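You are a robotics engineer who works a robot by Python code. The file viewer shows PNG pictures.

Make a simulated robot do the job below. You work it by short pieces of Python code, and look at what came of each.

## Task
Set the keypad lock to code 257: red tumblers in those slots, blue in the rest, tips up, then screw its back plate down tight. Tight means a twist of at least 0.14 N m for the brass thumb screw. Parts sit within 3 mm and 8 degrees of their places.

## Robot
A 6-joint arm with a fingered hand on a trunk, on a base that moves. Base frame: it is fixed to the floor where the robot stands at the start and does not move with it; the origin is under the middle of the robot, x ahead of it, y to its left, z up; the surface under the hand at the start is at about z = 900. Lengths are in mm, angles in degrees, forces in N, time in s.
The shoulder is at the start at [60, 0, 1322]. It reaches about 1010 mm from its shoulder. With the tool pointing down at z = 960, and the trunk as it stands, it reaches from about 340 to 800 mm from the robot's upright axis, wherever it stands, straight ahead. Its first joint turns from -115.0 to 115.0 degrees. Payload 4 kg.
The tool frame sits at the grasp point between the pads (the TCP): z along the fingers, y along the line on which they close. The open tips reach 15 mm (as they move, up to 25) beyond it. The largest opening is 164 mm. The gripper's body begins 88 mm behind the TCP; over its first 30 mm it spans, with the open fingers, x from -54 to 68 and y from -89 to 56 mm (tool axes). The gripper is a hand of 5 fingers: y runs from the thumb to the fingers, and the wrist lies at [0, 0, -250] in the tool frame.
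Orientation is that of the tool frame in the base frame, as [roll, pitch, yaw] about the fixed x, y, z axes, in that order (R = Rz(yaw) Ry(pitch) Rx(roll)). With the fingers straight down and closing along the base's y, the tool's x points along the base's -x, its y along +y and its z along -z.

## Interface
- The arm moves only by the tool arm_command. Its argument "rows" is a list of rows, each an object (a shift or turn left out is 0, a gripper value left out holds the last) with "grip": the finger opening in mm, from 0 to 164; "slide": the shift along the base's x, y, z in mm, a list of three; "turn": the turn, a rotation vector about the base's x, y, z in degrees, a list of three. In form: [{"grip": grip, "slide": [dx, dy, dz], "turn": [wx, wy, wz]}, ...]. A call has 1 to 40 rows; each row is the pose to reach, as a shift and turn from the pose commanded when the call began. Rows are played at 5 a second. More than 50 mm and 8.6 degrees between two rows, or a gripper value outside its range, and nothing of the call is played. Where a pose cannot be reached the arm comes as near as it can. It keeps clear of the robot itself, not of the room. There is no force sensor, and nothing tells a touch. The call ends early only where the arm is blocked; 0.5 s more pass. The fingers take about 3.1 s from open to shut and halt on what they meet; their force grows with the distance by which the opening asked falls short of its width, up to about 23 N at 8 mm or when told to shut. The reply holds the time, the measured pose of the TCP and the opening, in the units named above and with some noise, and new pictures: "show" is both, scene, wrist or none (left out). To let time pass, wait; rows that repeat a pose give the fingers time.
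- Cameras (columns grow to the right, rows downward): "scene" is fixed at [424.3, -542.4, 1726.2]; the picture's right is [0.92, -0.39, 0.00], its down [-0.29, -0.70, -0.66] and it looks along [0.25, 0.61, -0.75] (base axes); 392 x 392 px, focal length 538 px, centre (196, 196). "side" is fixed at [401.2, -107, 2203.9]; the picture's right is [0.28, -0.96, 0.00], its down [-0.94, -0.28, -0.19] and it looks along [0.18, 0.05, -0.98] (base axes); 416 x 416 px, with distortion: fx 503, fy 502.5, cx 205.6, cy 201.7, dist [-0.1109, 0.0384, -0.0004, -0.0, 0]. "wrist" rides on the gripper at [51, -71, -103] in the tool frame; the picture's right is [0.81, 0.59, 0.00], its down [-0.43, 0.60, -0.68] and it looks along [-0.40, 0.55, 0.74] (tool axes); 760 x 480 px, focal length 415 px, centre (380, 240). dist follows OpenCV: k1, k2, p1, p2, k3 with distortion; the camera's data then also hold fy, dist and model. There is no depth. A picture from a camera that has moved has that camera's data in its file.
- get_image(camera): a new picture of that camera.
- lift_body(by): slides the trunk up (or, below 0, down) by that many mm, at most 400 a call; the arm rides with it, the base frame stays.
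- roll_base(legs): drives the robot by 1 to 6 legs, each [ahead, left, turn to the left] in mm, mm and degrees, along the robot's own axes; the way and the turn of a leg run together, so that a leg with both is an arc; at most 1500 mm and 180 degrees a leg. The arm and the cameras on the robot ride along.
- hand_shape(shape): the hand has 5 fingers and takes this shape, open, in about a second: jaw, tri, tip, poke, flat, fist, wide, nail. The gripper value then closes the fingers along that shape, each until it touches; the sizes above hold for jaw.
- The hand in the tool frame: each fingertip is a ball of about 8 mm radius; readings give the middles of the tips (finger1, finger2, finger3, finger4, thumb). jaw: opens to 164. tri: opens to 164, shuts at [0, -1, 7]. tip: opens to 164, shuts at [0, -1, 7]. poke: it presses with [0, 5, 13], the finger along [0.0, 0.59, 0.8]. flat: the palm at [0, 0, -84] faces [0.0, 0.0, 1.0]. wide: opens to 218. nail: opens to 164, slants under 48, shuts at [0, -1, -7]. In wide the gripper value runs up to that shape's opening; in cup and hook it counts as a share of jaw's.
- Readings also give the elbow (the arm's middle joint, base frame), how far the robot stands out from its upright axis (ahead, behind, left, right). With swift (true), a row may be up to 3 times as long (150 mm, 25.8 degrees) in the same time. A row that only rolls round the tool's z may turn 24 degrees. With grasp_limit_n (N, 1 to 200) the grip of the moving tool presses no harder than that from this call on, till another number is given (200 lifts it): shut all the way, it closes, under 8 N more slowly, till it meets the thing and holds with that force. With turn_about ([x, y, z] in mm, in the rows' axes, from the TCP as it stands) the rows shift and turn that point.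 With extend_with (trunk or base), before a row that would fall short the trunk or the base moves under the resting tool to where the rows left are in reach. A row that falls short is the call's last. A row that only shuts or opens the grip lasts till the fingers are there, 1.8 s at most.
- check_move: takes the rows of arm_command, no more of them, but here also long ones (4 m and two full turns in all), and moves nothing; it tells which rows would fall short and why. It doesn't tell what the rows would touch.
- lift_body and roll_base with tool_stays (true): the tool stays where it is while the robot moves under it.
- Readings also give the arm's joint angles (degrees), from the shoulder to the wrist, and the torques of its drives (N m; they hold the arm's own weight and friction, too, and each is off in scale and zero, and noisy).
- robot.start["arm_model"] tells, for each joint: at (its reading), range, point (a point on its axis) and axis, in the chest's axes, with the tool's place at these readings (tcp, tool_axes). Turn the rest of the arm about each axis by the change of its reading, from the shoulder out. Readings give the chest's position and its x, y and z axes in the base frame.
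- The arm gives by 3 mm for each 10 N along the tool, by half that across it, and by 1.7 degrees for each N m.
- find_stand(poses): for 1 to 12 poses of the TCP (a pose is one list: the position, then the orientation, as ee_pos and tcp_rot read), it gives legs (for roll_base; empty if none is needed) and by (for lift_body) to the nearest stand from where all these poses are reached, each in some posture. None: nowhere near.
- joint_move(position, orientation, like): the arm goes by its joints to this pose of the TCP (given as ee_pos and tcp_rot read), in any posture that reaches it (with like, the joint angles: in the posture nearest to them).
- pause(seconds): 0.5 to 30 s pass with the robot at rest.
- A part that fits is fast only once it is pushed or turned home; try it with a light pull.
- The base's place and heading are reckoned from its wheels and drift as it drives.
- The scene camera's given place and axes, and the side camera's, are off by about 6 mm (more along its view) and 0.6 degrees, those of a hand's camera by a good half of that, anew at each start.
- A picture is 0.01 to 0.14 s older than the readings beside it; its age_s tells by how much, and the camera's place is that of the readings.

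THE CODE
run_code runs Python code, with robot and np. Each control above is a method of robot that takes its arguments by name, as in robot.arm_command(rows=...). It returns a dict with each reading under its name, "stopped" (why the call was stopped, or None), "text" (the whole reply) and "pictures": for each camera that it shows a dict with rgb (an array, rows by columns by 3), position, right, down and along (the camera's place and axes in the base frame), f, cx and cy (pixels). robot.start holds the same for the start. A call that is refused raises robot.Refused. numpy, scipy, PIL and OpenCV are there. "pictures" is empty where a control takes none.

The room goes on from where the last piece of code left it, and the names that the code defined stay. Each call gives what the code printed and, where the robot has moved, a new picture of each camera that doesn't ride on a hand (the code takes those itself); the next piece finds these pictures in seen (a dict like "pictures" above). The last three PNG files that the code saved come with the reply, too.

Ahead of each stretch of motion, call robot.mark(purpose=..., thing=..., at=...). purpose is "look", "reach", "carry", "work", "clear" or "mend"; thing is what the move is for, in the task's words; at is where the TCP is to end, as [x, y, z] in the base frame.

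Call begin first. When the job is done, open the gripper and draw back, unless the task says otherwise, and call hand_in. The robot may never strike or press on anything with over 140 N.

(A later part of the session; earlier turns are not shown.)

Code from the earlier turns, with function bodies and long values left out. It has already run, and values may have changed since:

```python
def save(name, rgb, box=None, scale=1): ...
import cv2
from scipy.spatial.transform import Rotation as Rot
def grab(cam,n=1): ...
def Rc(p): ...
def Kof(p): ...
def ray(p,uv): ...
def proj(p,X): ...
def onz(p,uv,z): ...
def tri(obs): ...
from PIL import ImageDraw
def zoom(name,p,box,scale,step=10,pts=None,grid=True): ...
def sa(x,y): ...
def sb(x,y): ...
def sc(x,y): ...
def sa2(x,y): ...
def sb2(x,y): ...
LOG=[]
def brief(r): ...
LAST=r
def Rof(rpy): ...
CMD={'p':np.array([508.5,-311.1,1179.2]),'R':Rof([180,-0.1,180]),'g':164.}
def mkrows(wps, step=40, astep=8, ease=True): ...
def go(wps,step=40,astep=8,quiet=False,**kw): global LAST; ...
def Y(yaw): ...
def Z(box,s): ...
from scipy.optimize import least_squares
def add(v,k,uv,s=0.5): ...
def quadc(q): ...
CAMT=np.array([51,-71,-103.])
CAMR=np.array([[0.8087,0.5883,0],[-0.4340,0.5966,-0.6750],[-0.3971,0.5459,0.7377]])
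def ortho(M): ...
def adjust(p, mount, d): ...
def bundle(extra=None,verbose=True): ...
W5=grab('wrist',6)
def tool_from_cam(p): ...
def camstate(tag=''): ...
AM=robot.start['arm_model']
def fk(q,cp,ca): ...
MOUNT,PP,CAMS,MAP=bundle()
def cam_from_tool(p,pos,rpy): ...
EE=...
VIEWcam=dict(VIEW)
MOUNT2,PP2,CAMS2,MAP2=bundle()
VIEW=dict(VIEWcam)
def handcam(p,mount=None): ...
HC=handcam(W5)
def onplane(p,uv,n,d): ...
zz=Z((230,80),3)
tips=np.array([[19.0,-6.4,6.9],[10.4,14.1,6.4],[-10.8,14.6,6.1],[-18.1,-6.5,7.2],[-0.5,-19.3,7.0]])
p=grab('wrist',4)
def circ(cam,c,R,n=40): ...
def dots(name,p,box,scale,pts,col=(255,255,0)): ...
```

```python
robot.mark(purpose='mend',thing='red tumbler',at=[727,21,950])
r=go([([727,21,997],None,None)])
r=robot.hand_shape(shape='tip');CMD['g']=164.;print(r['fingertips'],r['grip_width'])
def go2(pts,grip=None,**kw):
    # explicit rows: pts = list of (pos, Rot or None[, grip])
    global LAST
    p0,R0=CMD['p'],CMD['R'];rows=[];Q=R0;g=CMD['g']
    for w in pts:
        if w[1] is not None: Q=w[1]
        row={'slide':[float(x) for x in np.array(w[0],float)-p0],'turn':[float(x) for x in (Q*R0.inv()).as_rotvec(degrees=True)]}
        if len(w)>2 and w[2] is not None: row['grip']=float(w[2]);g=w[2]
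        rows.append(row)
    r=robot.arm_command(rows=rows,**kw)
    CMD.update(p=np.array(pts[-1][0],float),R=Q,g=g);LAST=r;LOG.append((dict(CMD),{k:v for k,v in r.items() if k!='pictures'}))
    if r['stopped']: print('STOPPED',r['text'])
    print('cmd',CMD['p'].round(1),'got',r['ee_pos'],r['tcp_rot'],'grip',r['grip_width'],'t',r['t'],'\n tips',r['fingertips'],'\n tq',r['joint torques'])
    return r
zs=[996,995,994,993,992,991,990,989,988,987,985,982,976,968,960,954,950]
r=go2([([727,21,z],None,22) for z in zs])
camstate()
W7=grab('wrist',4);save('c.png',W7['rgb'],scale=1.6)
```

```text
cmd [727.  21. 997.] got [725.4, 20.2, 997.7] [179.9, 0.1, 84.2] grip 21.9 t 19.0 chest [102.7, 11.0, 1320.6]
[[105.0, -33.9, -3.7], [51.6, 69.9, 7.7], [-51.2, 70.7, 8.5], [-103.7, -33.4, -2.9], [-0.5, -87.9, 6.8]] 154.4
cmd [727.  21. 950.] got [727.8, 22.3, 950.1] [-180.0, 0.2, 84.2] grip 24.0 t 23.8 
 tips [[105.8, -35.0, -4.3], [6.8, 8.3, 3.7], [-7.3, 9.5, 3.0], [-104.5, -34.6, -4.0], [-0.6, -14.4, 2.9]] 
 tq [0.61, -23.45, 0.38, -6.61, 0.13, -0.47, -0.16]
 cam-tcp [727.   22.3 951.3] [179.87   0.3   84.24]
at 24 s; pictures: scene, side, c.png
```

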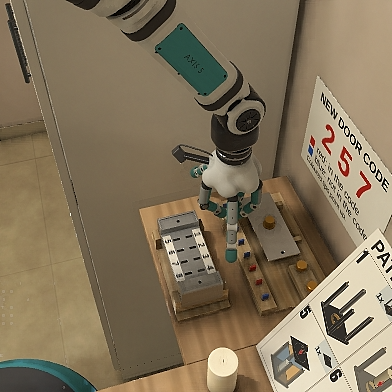

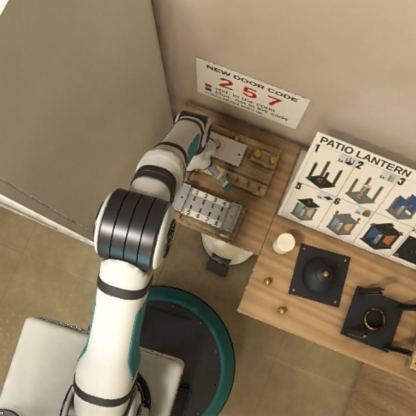

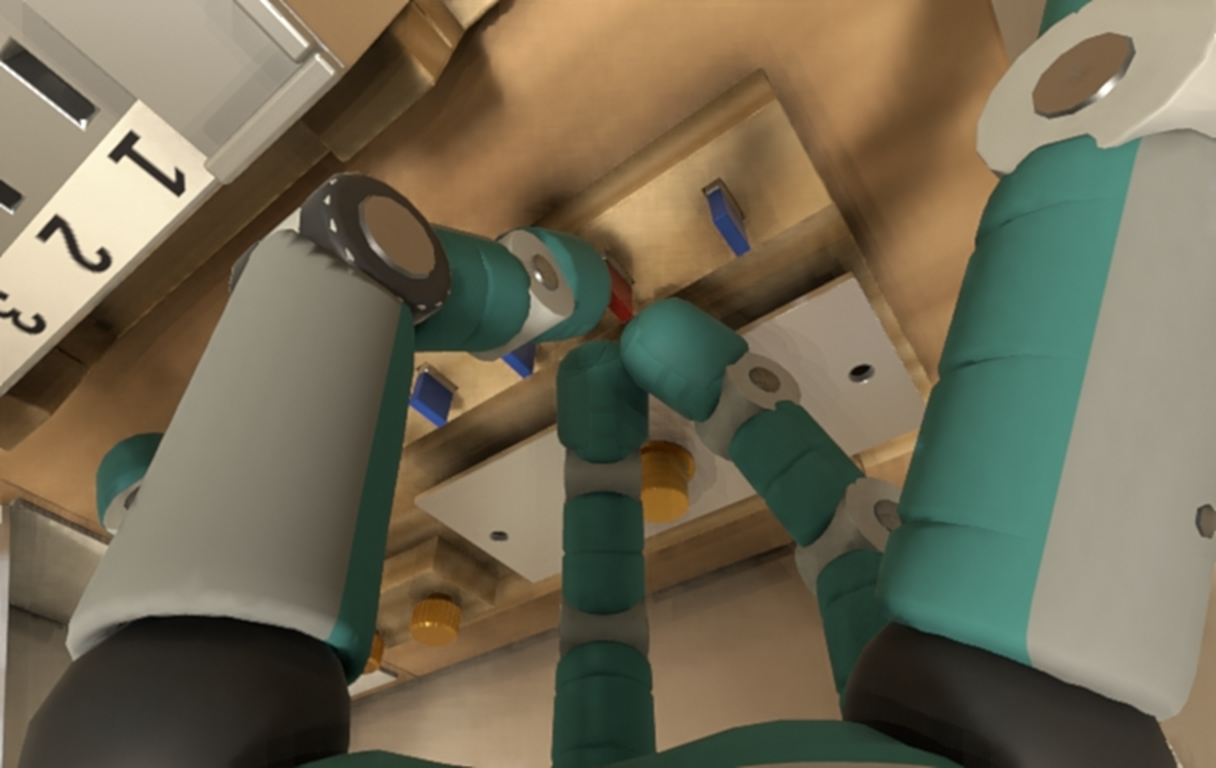

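```python
for i in range(3):
    r=robot.pause(seconds=0.5);print(r['grip_width'],r['fingertips'],r['ee_pos'],r['t'])
    if r['fingertips'][4][1]<-17.5: break
camstate()
W7=grab('wrist',4);save('c.png',W7['rgb'],scale=1.6);LAST=r
dots('a.png',W7,(280,110,480,300),6,np.vstack([circ(HC,np.array(r['fingertips'][i]),8) for i in (1,2,4)]))
```

```text
21.7 [[109.0, -35.8, -8.1], [10.6, 16.1, 8.2], [-10.6, 16.1, 6.5], [-112.4, -36.2, -11.6], [-0.2, -19.4, 7.0]] [727.6, 22.6, 949.7] 24.3
 cam-tcp [726.8  22.5 951. ] [179.86   0.31  84.25]
at 24 s; pictures: scene, side, c.png, a.png
```

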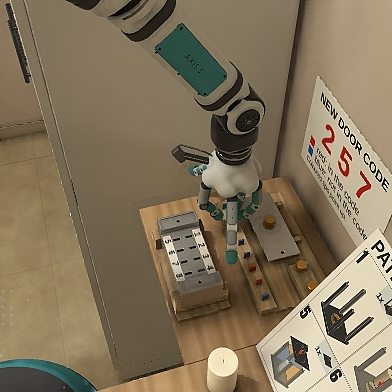

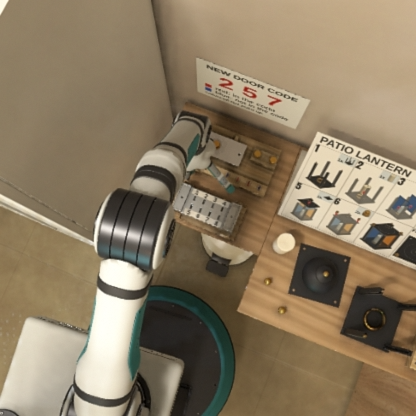

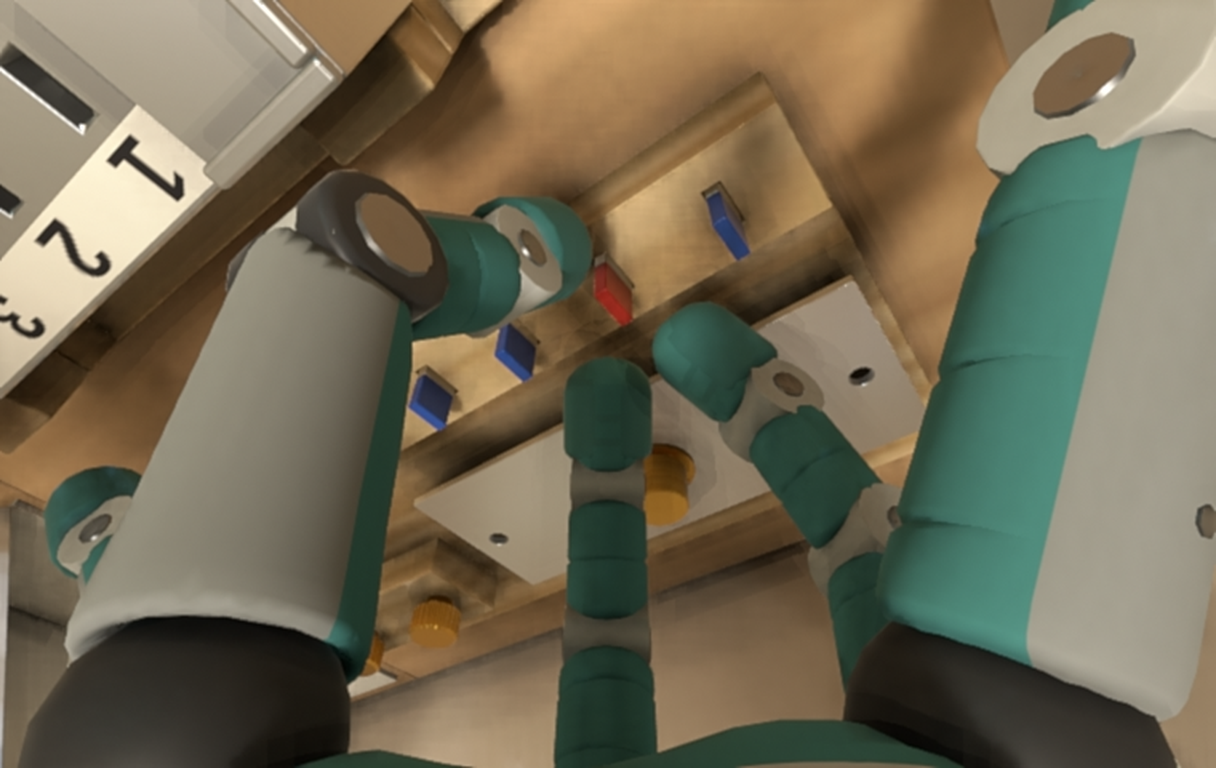

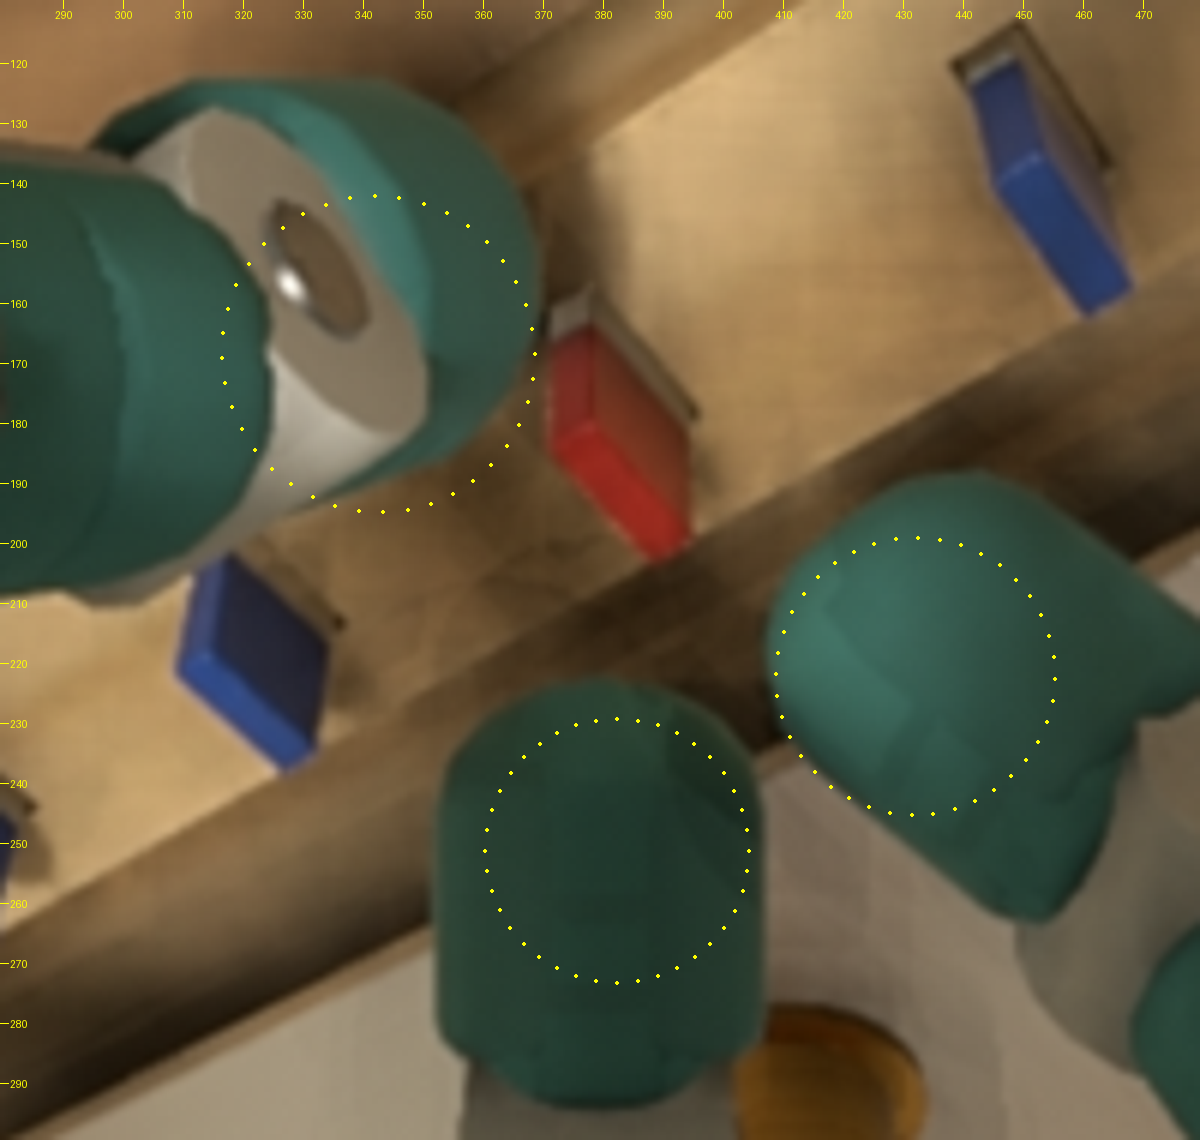

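```python
zz=Z((280,110),6)
TC7={'t1':[(549,460),(591,428),(693,536),(655,568)],'t0':[(993,184),(1037,153),(1133,286),(1089,320)],'t2':[(172,674),(206,648),(318,748),(285,774)]}
VIEW['W7']=W7
for k,q in TC7.items(): add('W7',k,zz(*quadc(q)),0.4)
z16=Z((0,0),1.6)
add('W7','pL',z16(862,376),0.7);add('W7','pR',z16(498.5,539),0.7);add('W7','pcNR',z16(415,502),0.9)
MOUNT,PP,CAMS,MAP=bundle()
HC=handcam(W5)
def tool_of(cam):  # true tool pose from an adjusted camera
    Rt=Rc(cam).T@Rc(HC);return cam['position']-Rt@HC['position'],Rt
tp,Rt=tool_of(CAMS['W7']);print('tool',tp.round(2),Rot.from_matrix(Rt).as_euler('xyz',degrees=True).round(2))
for k in ['t0','t1','t2','r3a']: print(k,MAP[k].round(2),(Rt.T@(MAP[k]-tp)).round(2))
```

```text
rms 0.48 mount [ 0.73  0.65  1.71  0.02 -0.09 -0.26] +- [1.02 1.94 1.86 0.13 0.14 0.14] pp [-0.09 -0.05]
S0 [-1.75 -3.85  2.34 -0.12  0.13  0.04]
D0 [ 0.29 -0.16  1.95  0.14 -0.08  0.2 ]
W0 [ 0.22  0.71  0.02 -0.    0.01  0.04]
W1 [-0.01  0.03  0.1   0.02 -0.07  0.04]
W2 [-0.18  0.12  0.02 -0.04 -0.    0.04]
W3 [ 0.6  -0.06  0.22  0.01 -0.06  0.01]
W4 [-0.56  0.51 -0.37  0.14  0.18 -0.07]
W5 [ 0.54 -0.29  0.32 -0.02 -0.07 -0.04]
W7 [-0.33 -0.26 -0.35 -0.01  0.03  0.01]
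tool [726.45  22.2  950.67] [179.89   0.32  84.26]
t0 [732.39  50.94 929.76] [29.31  2.99 20.75]
t1 [729.08  21.2  930.55] [-0.62  2.68 20.13]
t2 [726.23  -8.99 930.17] [-30.93   2.86  20.68]
r3a [716.69 -40.07 917.64] [-62.74  -3.55  33.38]
at 24 s; pictures: none, as the robot has not moved
```

```python
robot.mark(purpose='reach',thing='red tumbler',at=[727.6,20.4,933.7])
r=go2([([727.5,20.4,942],None),([727.6,20.4,936],None),([727.6,20.4,933.7],None)])
camstate()
W8=grab('wrist',4);save('c.png',W8['rgb'],scale=1.6);zoom('a.png',W8,(280,110,480,300),6)
```

```text
cmd [727.6  20.4 933.7] got [728.6, 22.2, 935.9] [179.8, 0.1, 84.2] grip 21.6 t 25.2 
 tips [[109.4, -34.7, -7.2], [11.2, 15.1, 6.1], [-10.8, 15.3, 7.2], [-112.4, -36.2, -11.6], [-0.2, -19.4, 7.0]] 
 tq [1.7, -21.44, 0.31, -5.38, 0.07, -0.19, -0.29]
 cam-tcp [729.8  20.7 936.7] [179.65   0.3   84.26]
at 25 s; pictures: scene, side, c.png, a.png
```

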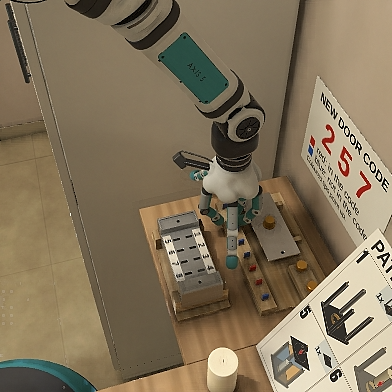

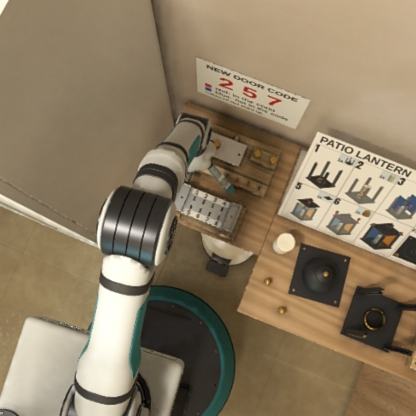

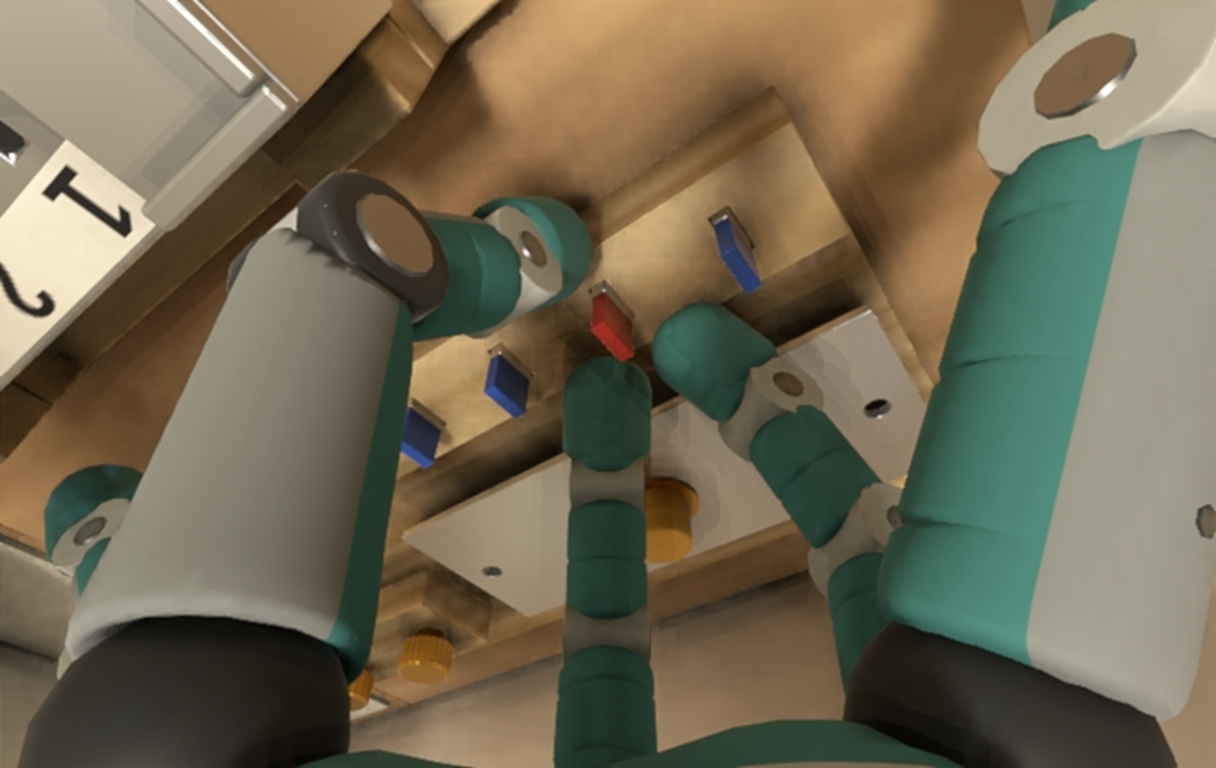

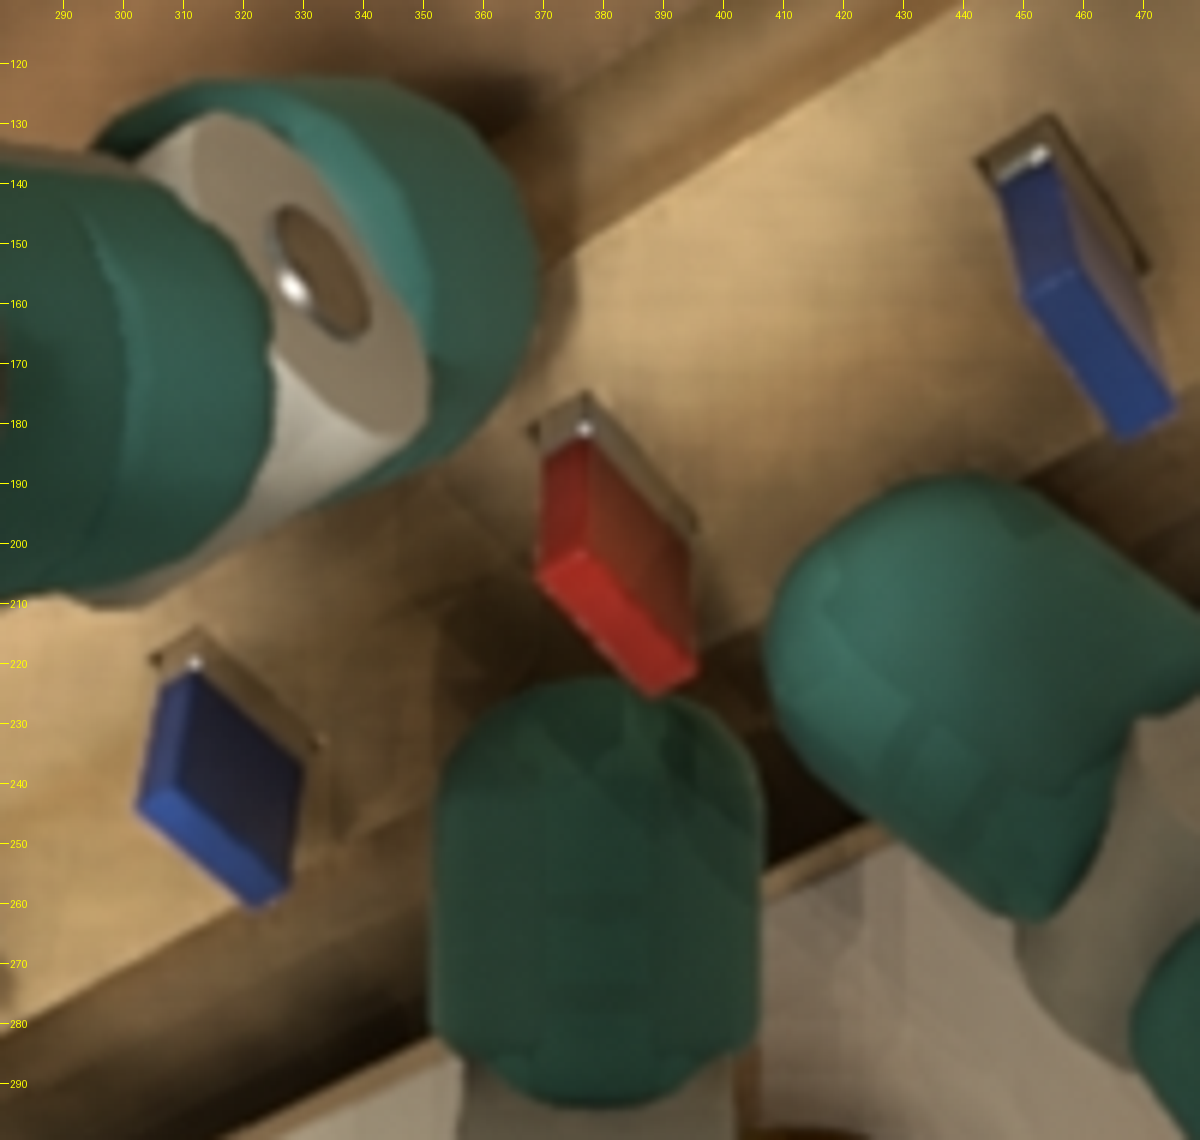

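```python
r=go2([([727.0,20.4,937.0],None)])
camstate()
W9=grab('wrist',4);zoom('a.png',W9,(280,110,480,300),6)
```

```text
cmd [727.   20.4 937. ] got [727.5, 21.6, 936.3] [179.9, 0.1, 84.2] grip 21.4 t 25.7 
 tips [[109.4, -34.7, -7.2], [10.8, 16.7, 6.6], [-10.8, 15.7, 6.1], [-112.4, -36.2, -11.6], [-0.2, -19.4, 7.0]] 
 tq [0.99, -24.32, 0.28, -6.36, 0.09, -0.32, -0.14]
 cam-tcp [728.   20.3 936.2] [179.75   0.27  84.28]
at 26 s; pictures: scene, side, a.png
```

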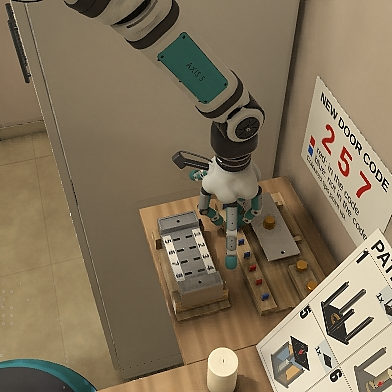

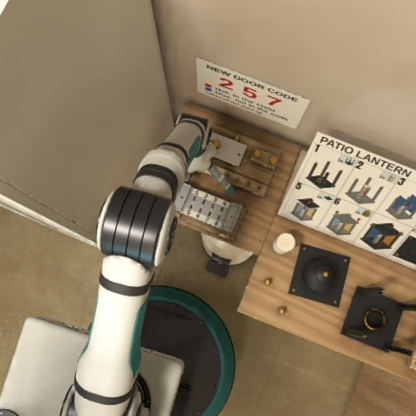

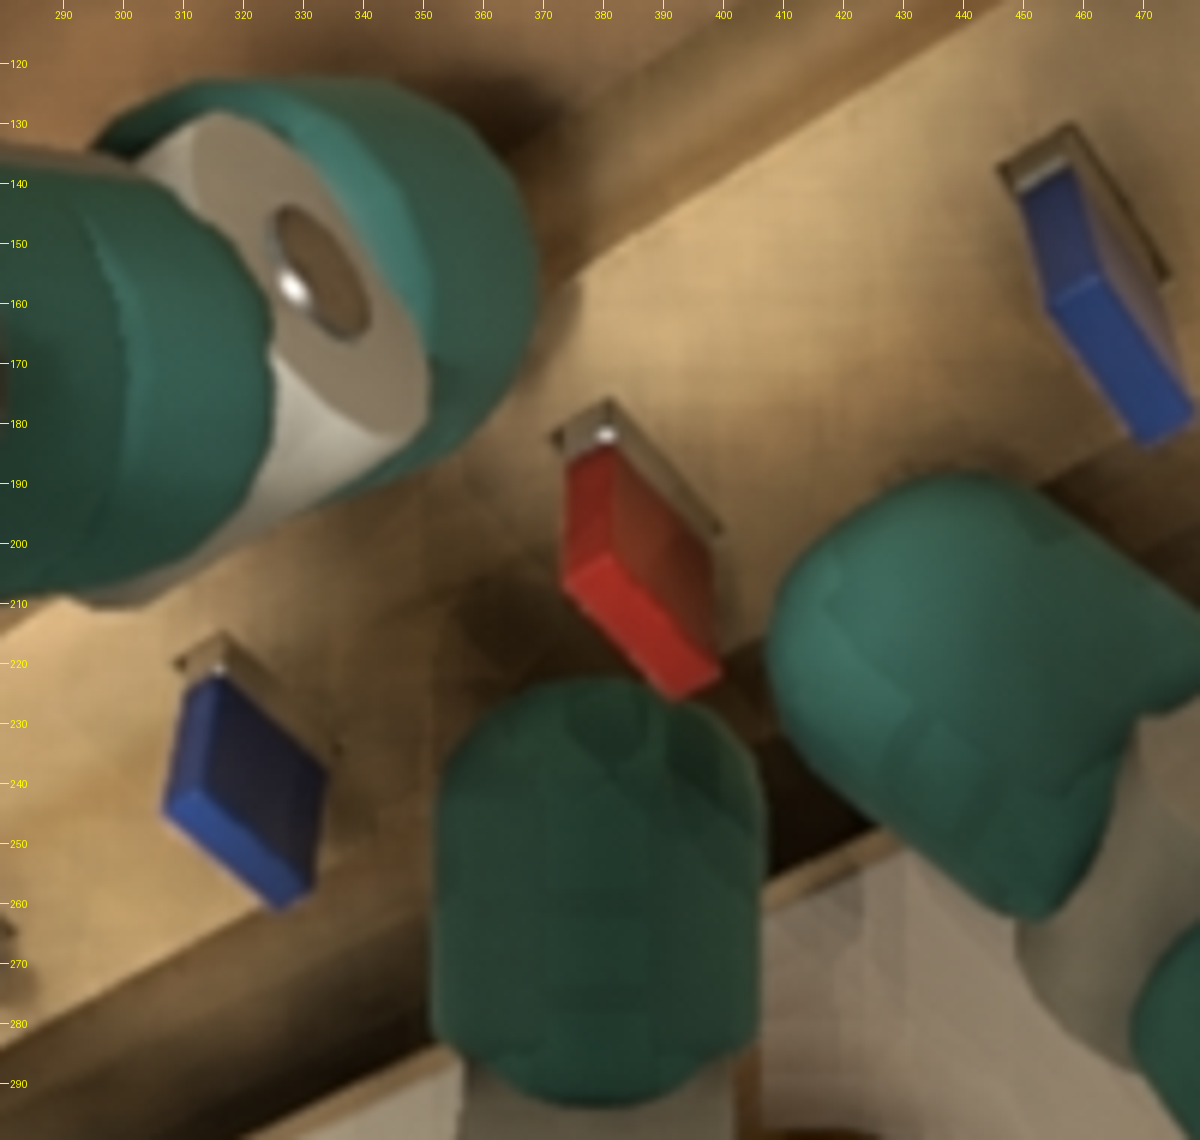

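```python
r=go2([([727.0,21.5,937.2],None)])
p=camstate()
t,_=tool_from_cam(p)
if 20.6<t[1]<22.3:
    robot.mark(purpose='reach',thing='red tumbler',at=[727,21.5,937.2])
    r=go2([([727.0,21.5,937.2],None,0)],grasp_limit_n=8)
    camstate()
W10=grab('wrist',1);zoom('a.png',W10,(280,110,480,300),6);save('c.png',W10['rgb'],scale=1.6)
```

```text
cmd [727.   21.5 937.2] got [727.2, 22.6, 936.4] [179.9, 0.2, 84.2] grip 21.4 t 26.3 
 tips [[109.4, -34.7, -7.2], [10.8, 16.7, 6.6], [-10.8, 15.7, 6.1], [-112.4, -36.2, -11.6], [-0.2, -19.4, 7.0]] 
 tq [0.75, -23.39, 0.58, -6.9, 0.1, -0.34, -0.17]
 cam-tcp [727.1  23.1 938.1] [179.81   0.27  84.29]
at 26 s; pictures: scene, side, a.png, c.png
```

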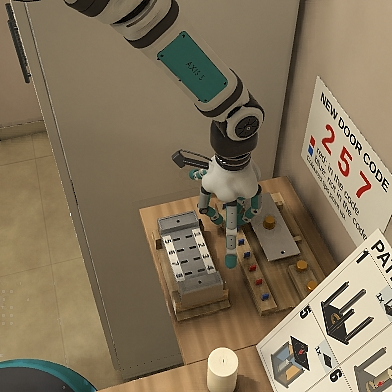

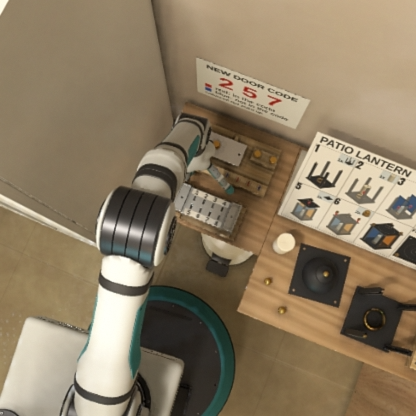

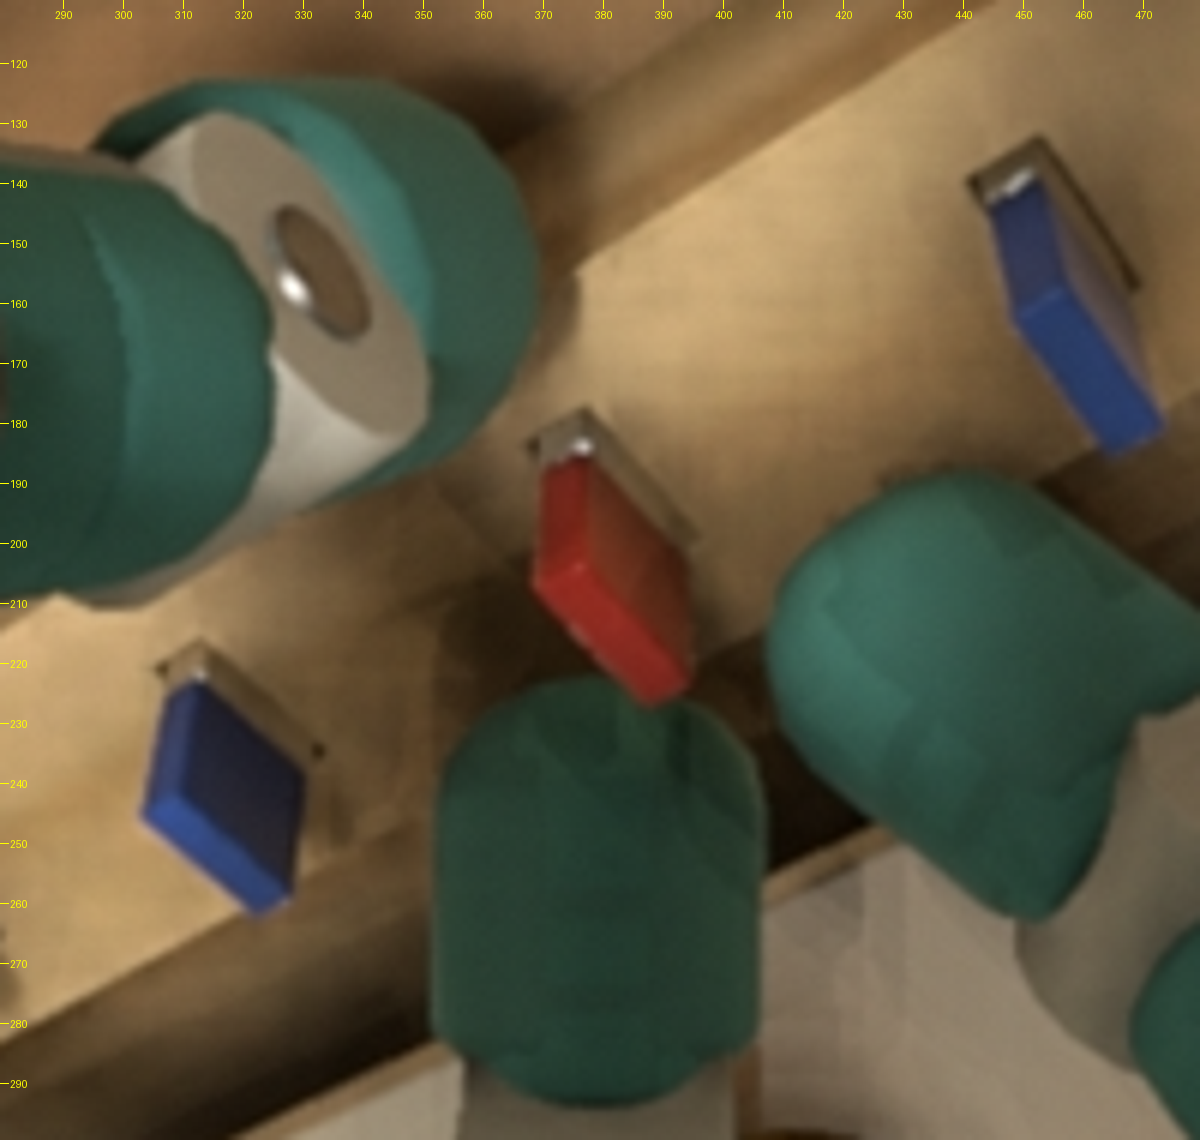

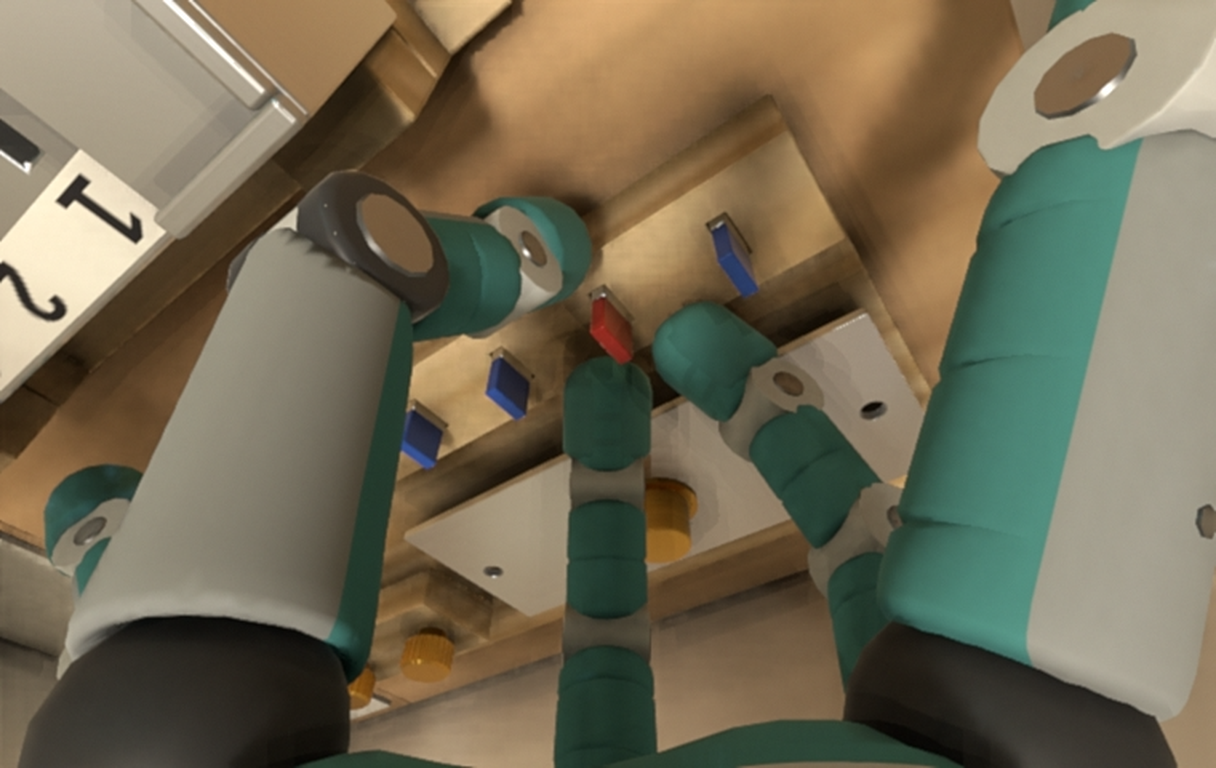

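```python
def gray(p): return cv2.cvtColor(p['rgb'],cv2.COLOR_RGB2GRAY)
W10=grab('wrist',4)
ref=W10;cref=adjust(ref,MOUNT,np.zeros(6))
pts=[((72,163),949.6),((58,203),949.6),((135,238),949.6),((125,203),949.6),((20,285),949.6),((50,312),949.6),((80,153),949.6),((163,236),949.6),((30,160),949.6),
((275,95),966),((722,222),917.6),((745,290),930.3),((612,335),930),((625,358),930.3),((515,413),930.3),((490,392),930.3),((873,409),916),((493,571),916),((408,536),916),((865,314),916),((772,98),917.6),((430,655),930),((670,487),918),((845,238),917.6)]
uv=np.array([z16(*a) for a,_ in pts],np.float32);X=np.array([onz(cref,u-PP,z) for u,(_,z) in zip(uv,pts)])
def pnp(cam0,X,uv,sig=0.3,st=3,sr=0.3):
    def res(d): return np.concatenate([((proj(adjust(cam0,np.zeros(6),d),X)+PP-uv)/sig).ravel(),d[:3]/st,d[3:]/sr])
    s=least_squares(res,np.zeros(6),loss='soft_l1');return adjust(cam0,np.zeros(6),s.x),s
for name,p in [('W8',W8),('W9',W9),('W10',W10)]:
    u2,st,err=cv2.calcOpticalFlowPyrLK(gray(ref),gray(p),uv.reshape(-1,1,2),None,winSize=(13,13),maxLevel=2)
    c,s=pnp(adjust(p,MOUNT,np.zeros(6)),X,u2.reshape(-1,2))
    tp,Rt=tool_of(c);print(name,'tool',tp.round(2),Rot.from_matrix(Rt).as_euler('xyz',degrees=True).round(2),'corr',s.x.round(2),'rms',np.median(np.abs(s.fun))*0.3)
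for c,r in LOG[-5:]:
    p,e=fk(r['joint angles'],r['chest position'],r['chest axes']);print(c['p'],r['ee_pos'],r['joint angles'],'fk',p.round(1),r['chest position'],r['chest axes'][2])
```

```text
W8 tool [728.44  21.58 936.59] [179.67   0.23  84.32] corr [-1.42  0.73 -0.03  0.07  0.01  0.06] rms 0.10988915656124831
W9 tool [726.89  21.31 937.5 ] [179.78   0.25  84.32] corr [-1.06  0.97  1.4   0.02  0.03  0.04] rms 0.13443276806872692
W10 tool [727.06  23.07 938.08] [179.81   0.27  84.29] corr [0. 0. 0. 0. 0. 0.] rms 8.526512829121202e-14
[727.  21. 997.] [725.4, 20.2, 997.7] [-1.1, 45.8, 0.0, 95.6, -0.2, 38.5, 7.0] fk [724.3  21.3 996.7] [102.7, 11.0, 1320.6] [0.0018, 0.0009, 1.0]
[727.  21. 950.] [727.8, 22.3, 950.1] [-1.2, 51.6, 0.0, 93.4, -0.2, 34.9, 7.2] fk [726.1  22.2 950.1] [102.9, 10.9, 1320.7] [0.002, 0.0008, 1.0]
[727.6  20.4 933.7] [728.6, 22.2, 935.9] [-1.1, 53.5, 0.0, 92.4, -0.2, 33.8, 7.1] fk [728.1  21.2 936.1] [102.8, 10.9, 1320.8] [0.0019, 0.0009, 1.0]
[727.   20.4 937. ] [727.5, 21.6, 936.3] [-1.1, 53.3, 0.0, 92.8, -0.2, 33.8, 7.0] fk [725.6  21.3 936. ] [103.0, 11.0, 1320.6] [0.002, 0.0009, 1.0]
[727.   21.5 937.2] [727.2, 22.6, 936.4] [-1.3, 53.2, 0.0, 92.7, -0.2, 33.9, 7.2] fk [726.8  23.3 937.5] [103.0, 11.0, 1320.7] [0.002, 0.0009, 1.0]
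at 26 s; pictures: none, as the robot has not moved
```

```python
robot.mark(purpose='reach',thing='red tumbler',at=[727,21.5,937.2])
r=go2([([727.0,21.5,937.2],None,0)],grasp_limit_n=8)
camstate()
W11=grab('wrist',1);zoom('a.png',W11,(280,110,480,300),6);save('c.png',W11['rgb'],scale=1.6)
```

```text
cmd [727.   21.5 937.2] got [727.1, 22.6, 936.2] [179.9, 0.2, 84.2] grip 4.9 t 27.8 
 tips [[99.7, -31.2, -0.3], [8.0, 6.2, 5.4], [-8.3, 7.3, 5.5], [-104.8, -34.8, -3.9], [0.2, -5.5, 3.9]] 
 tq [1.22, -24.76, 0.19, -6.78, 0.14, -0.51, -0.2]
 cam-tcp [727.  23. 938.] [179.82   0.27  84.29]
at 28 s; pictures: scene, side, a.png, c.png
```

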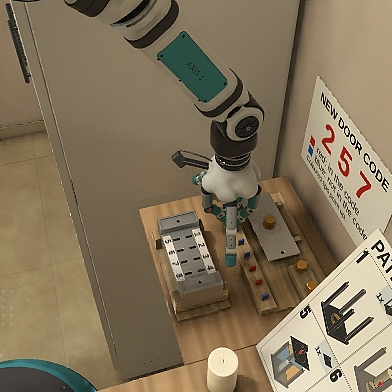

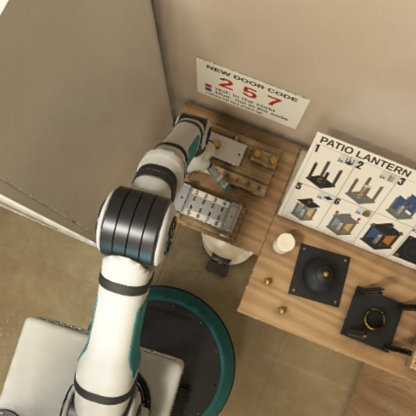

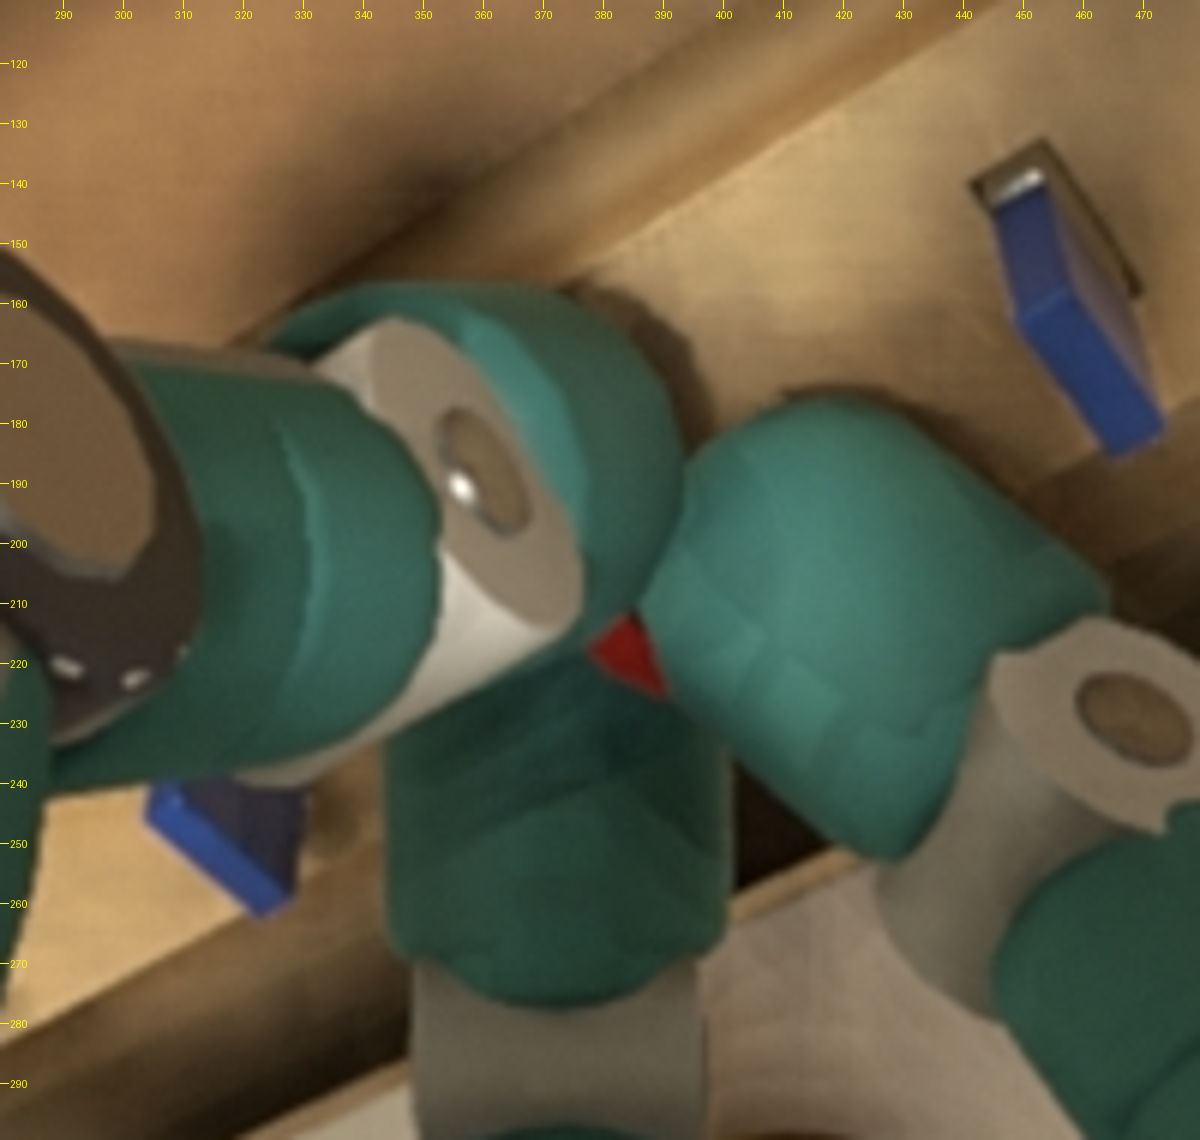

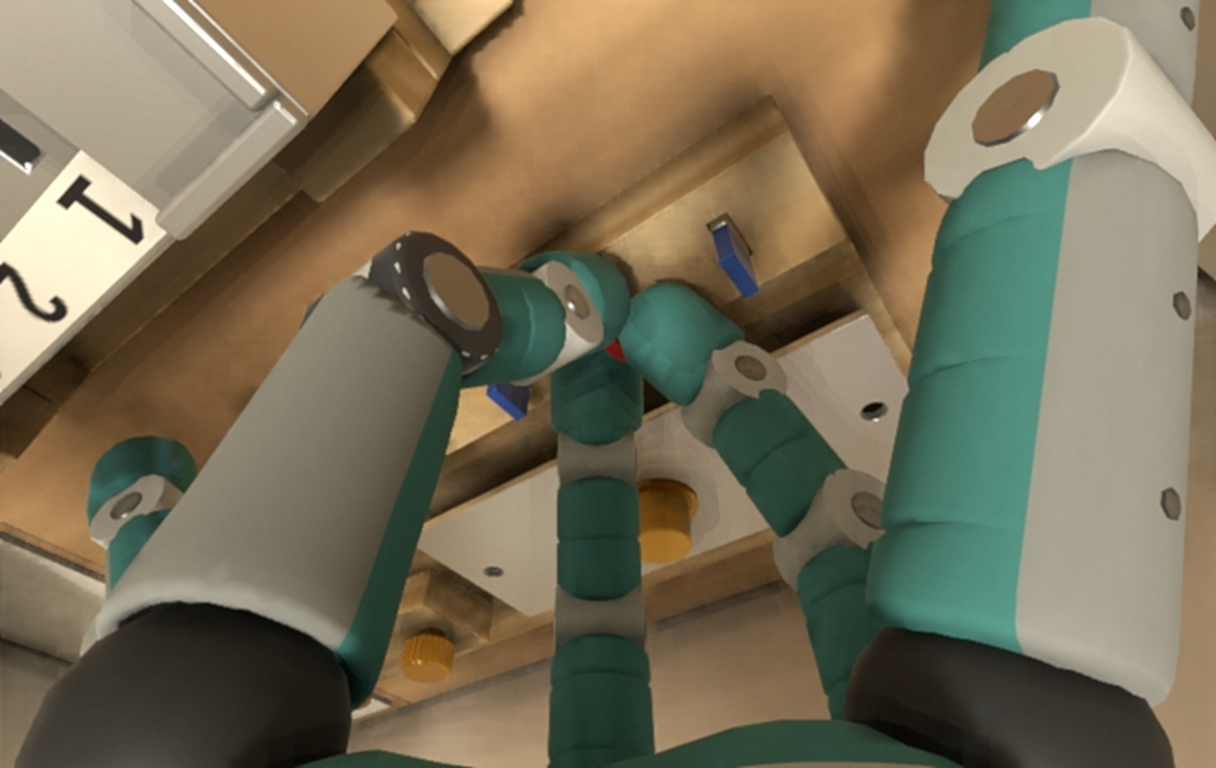

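```python
robot.mark(purpose='carry',thing='red tumbler',at=[727,21.5,960])
r=go2([([727.0,21.5,942],None),([727.0,21.5,950],None),([727.0,21.5,958],None),([727.0,21.5,966],None)])
camstate()
W12=grab('wrist',4);zoom('a.png',W12,(280,90,480,280),6);save('c.png',W12['rgb'],scale=1.6)
s=grab('scene',6);zoom('b.png',s,(190,150,280,270),8)
```

```text
cmd [727.   21.5 966. ] got [727.1, 23.2, 967.1] [179.8, 0.1, 84.2] grip 4.6 t 29.1 
 tips [[99.7, -31.2, -0.3], [6.9, 7.1, 6.4], [-6.5, 7.4, 6.2], [-89.2, -29.4, 4.8], [-0.1, -6.0, 5.1]] 
 tq [0.5, -23.66, 0.53, -6.76, 0.15, -0.32, -0.16]
 cam-tcp [727.9  22.5 967.8] [179.76   0.24  84.27]
at 29 s; pictures: scene, side, a.png, c.png, b.png
```

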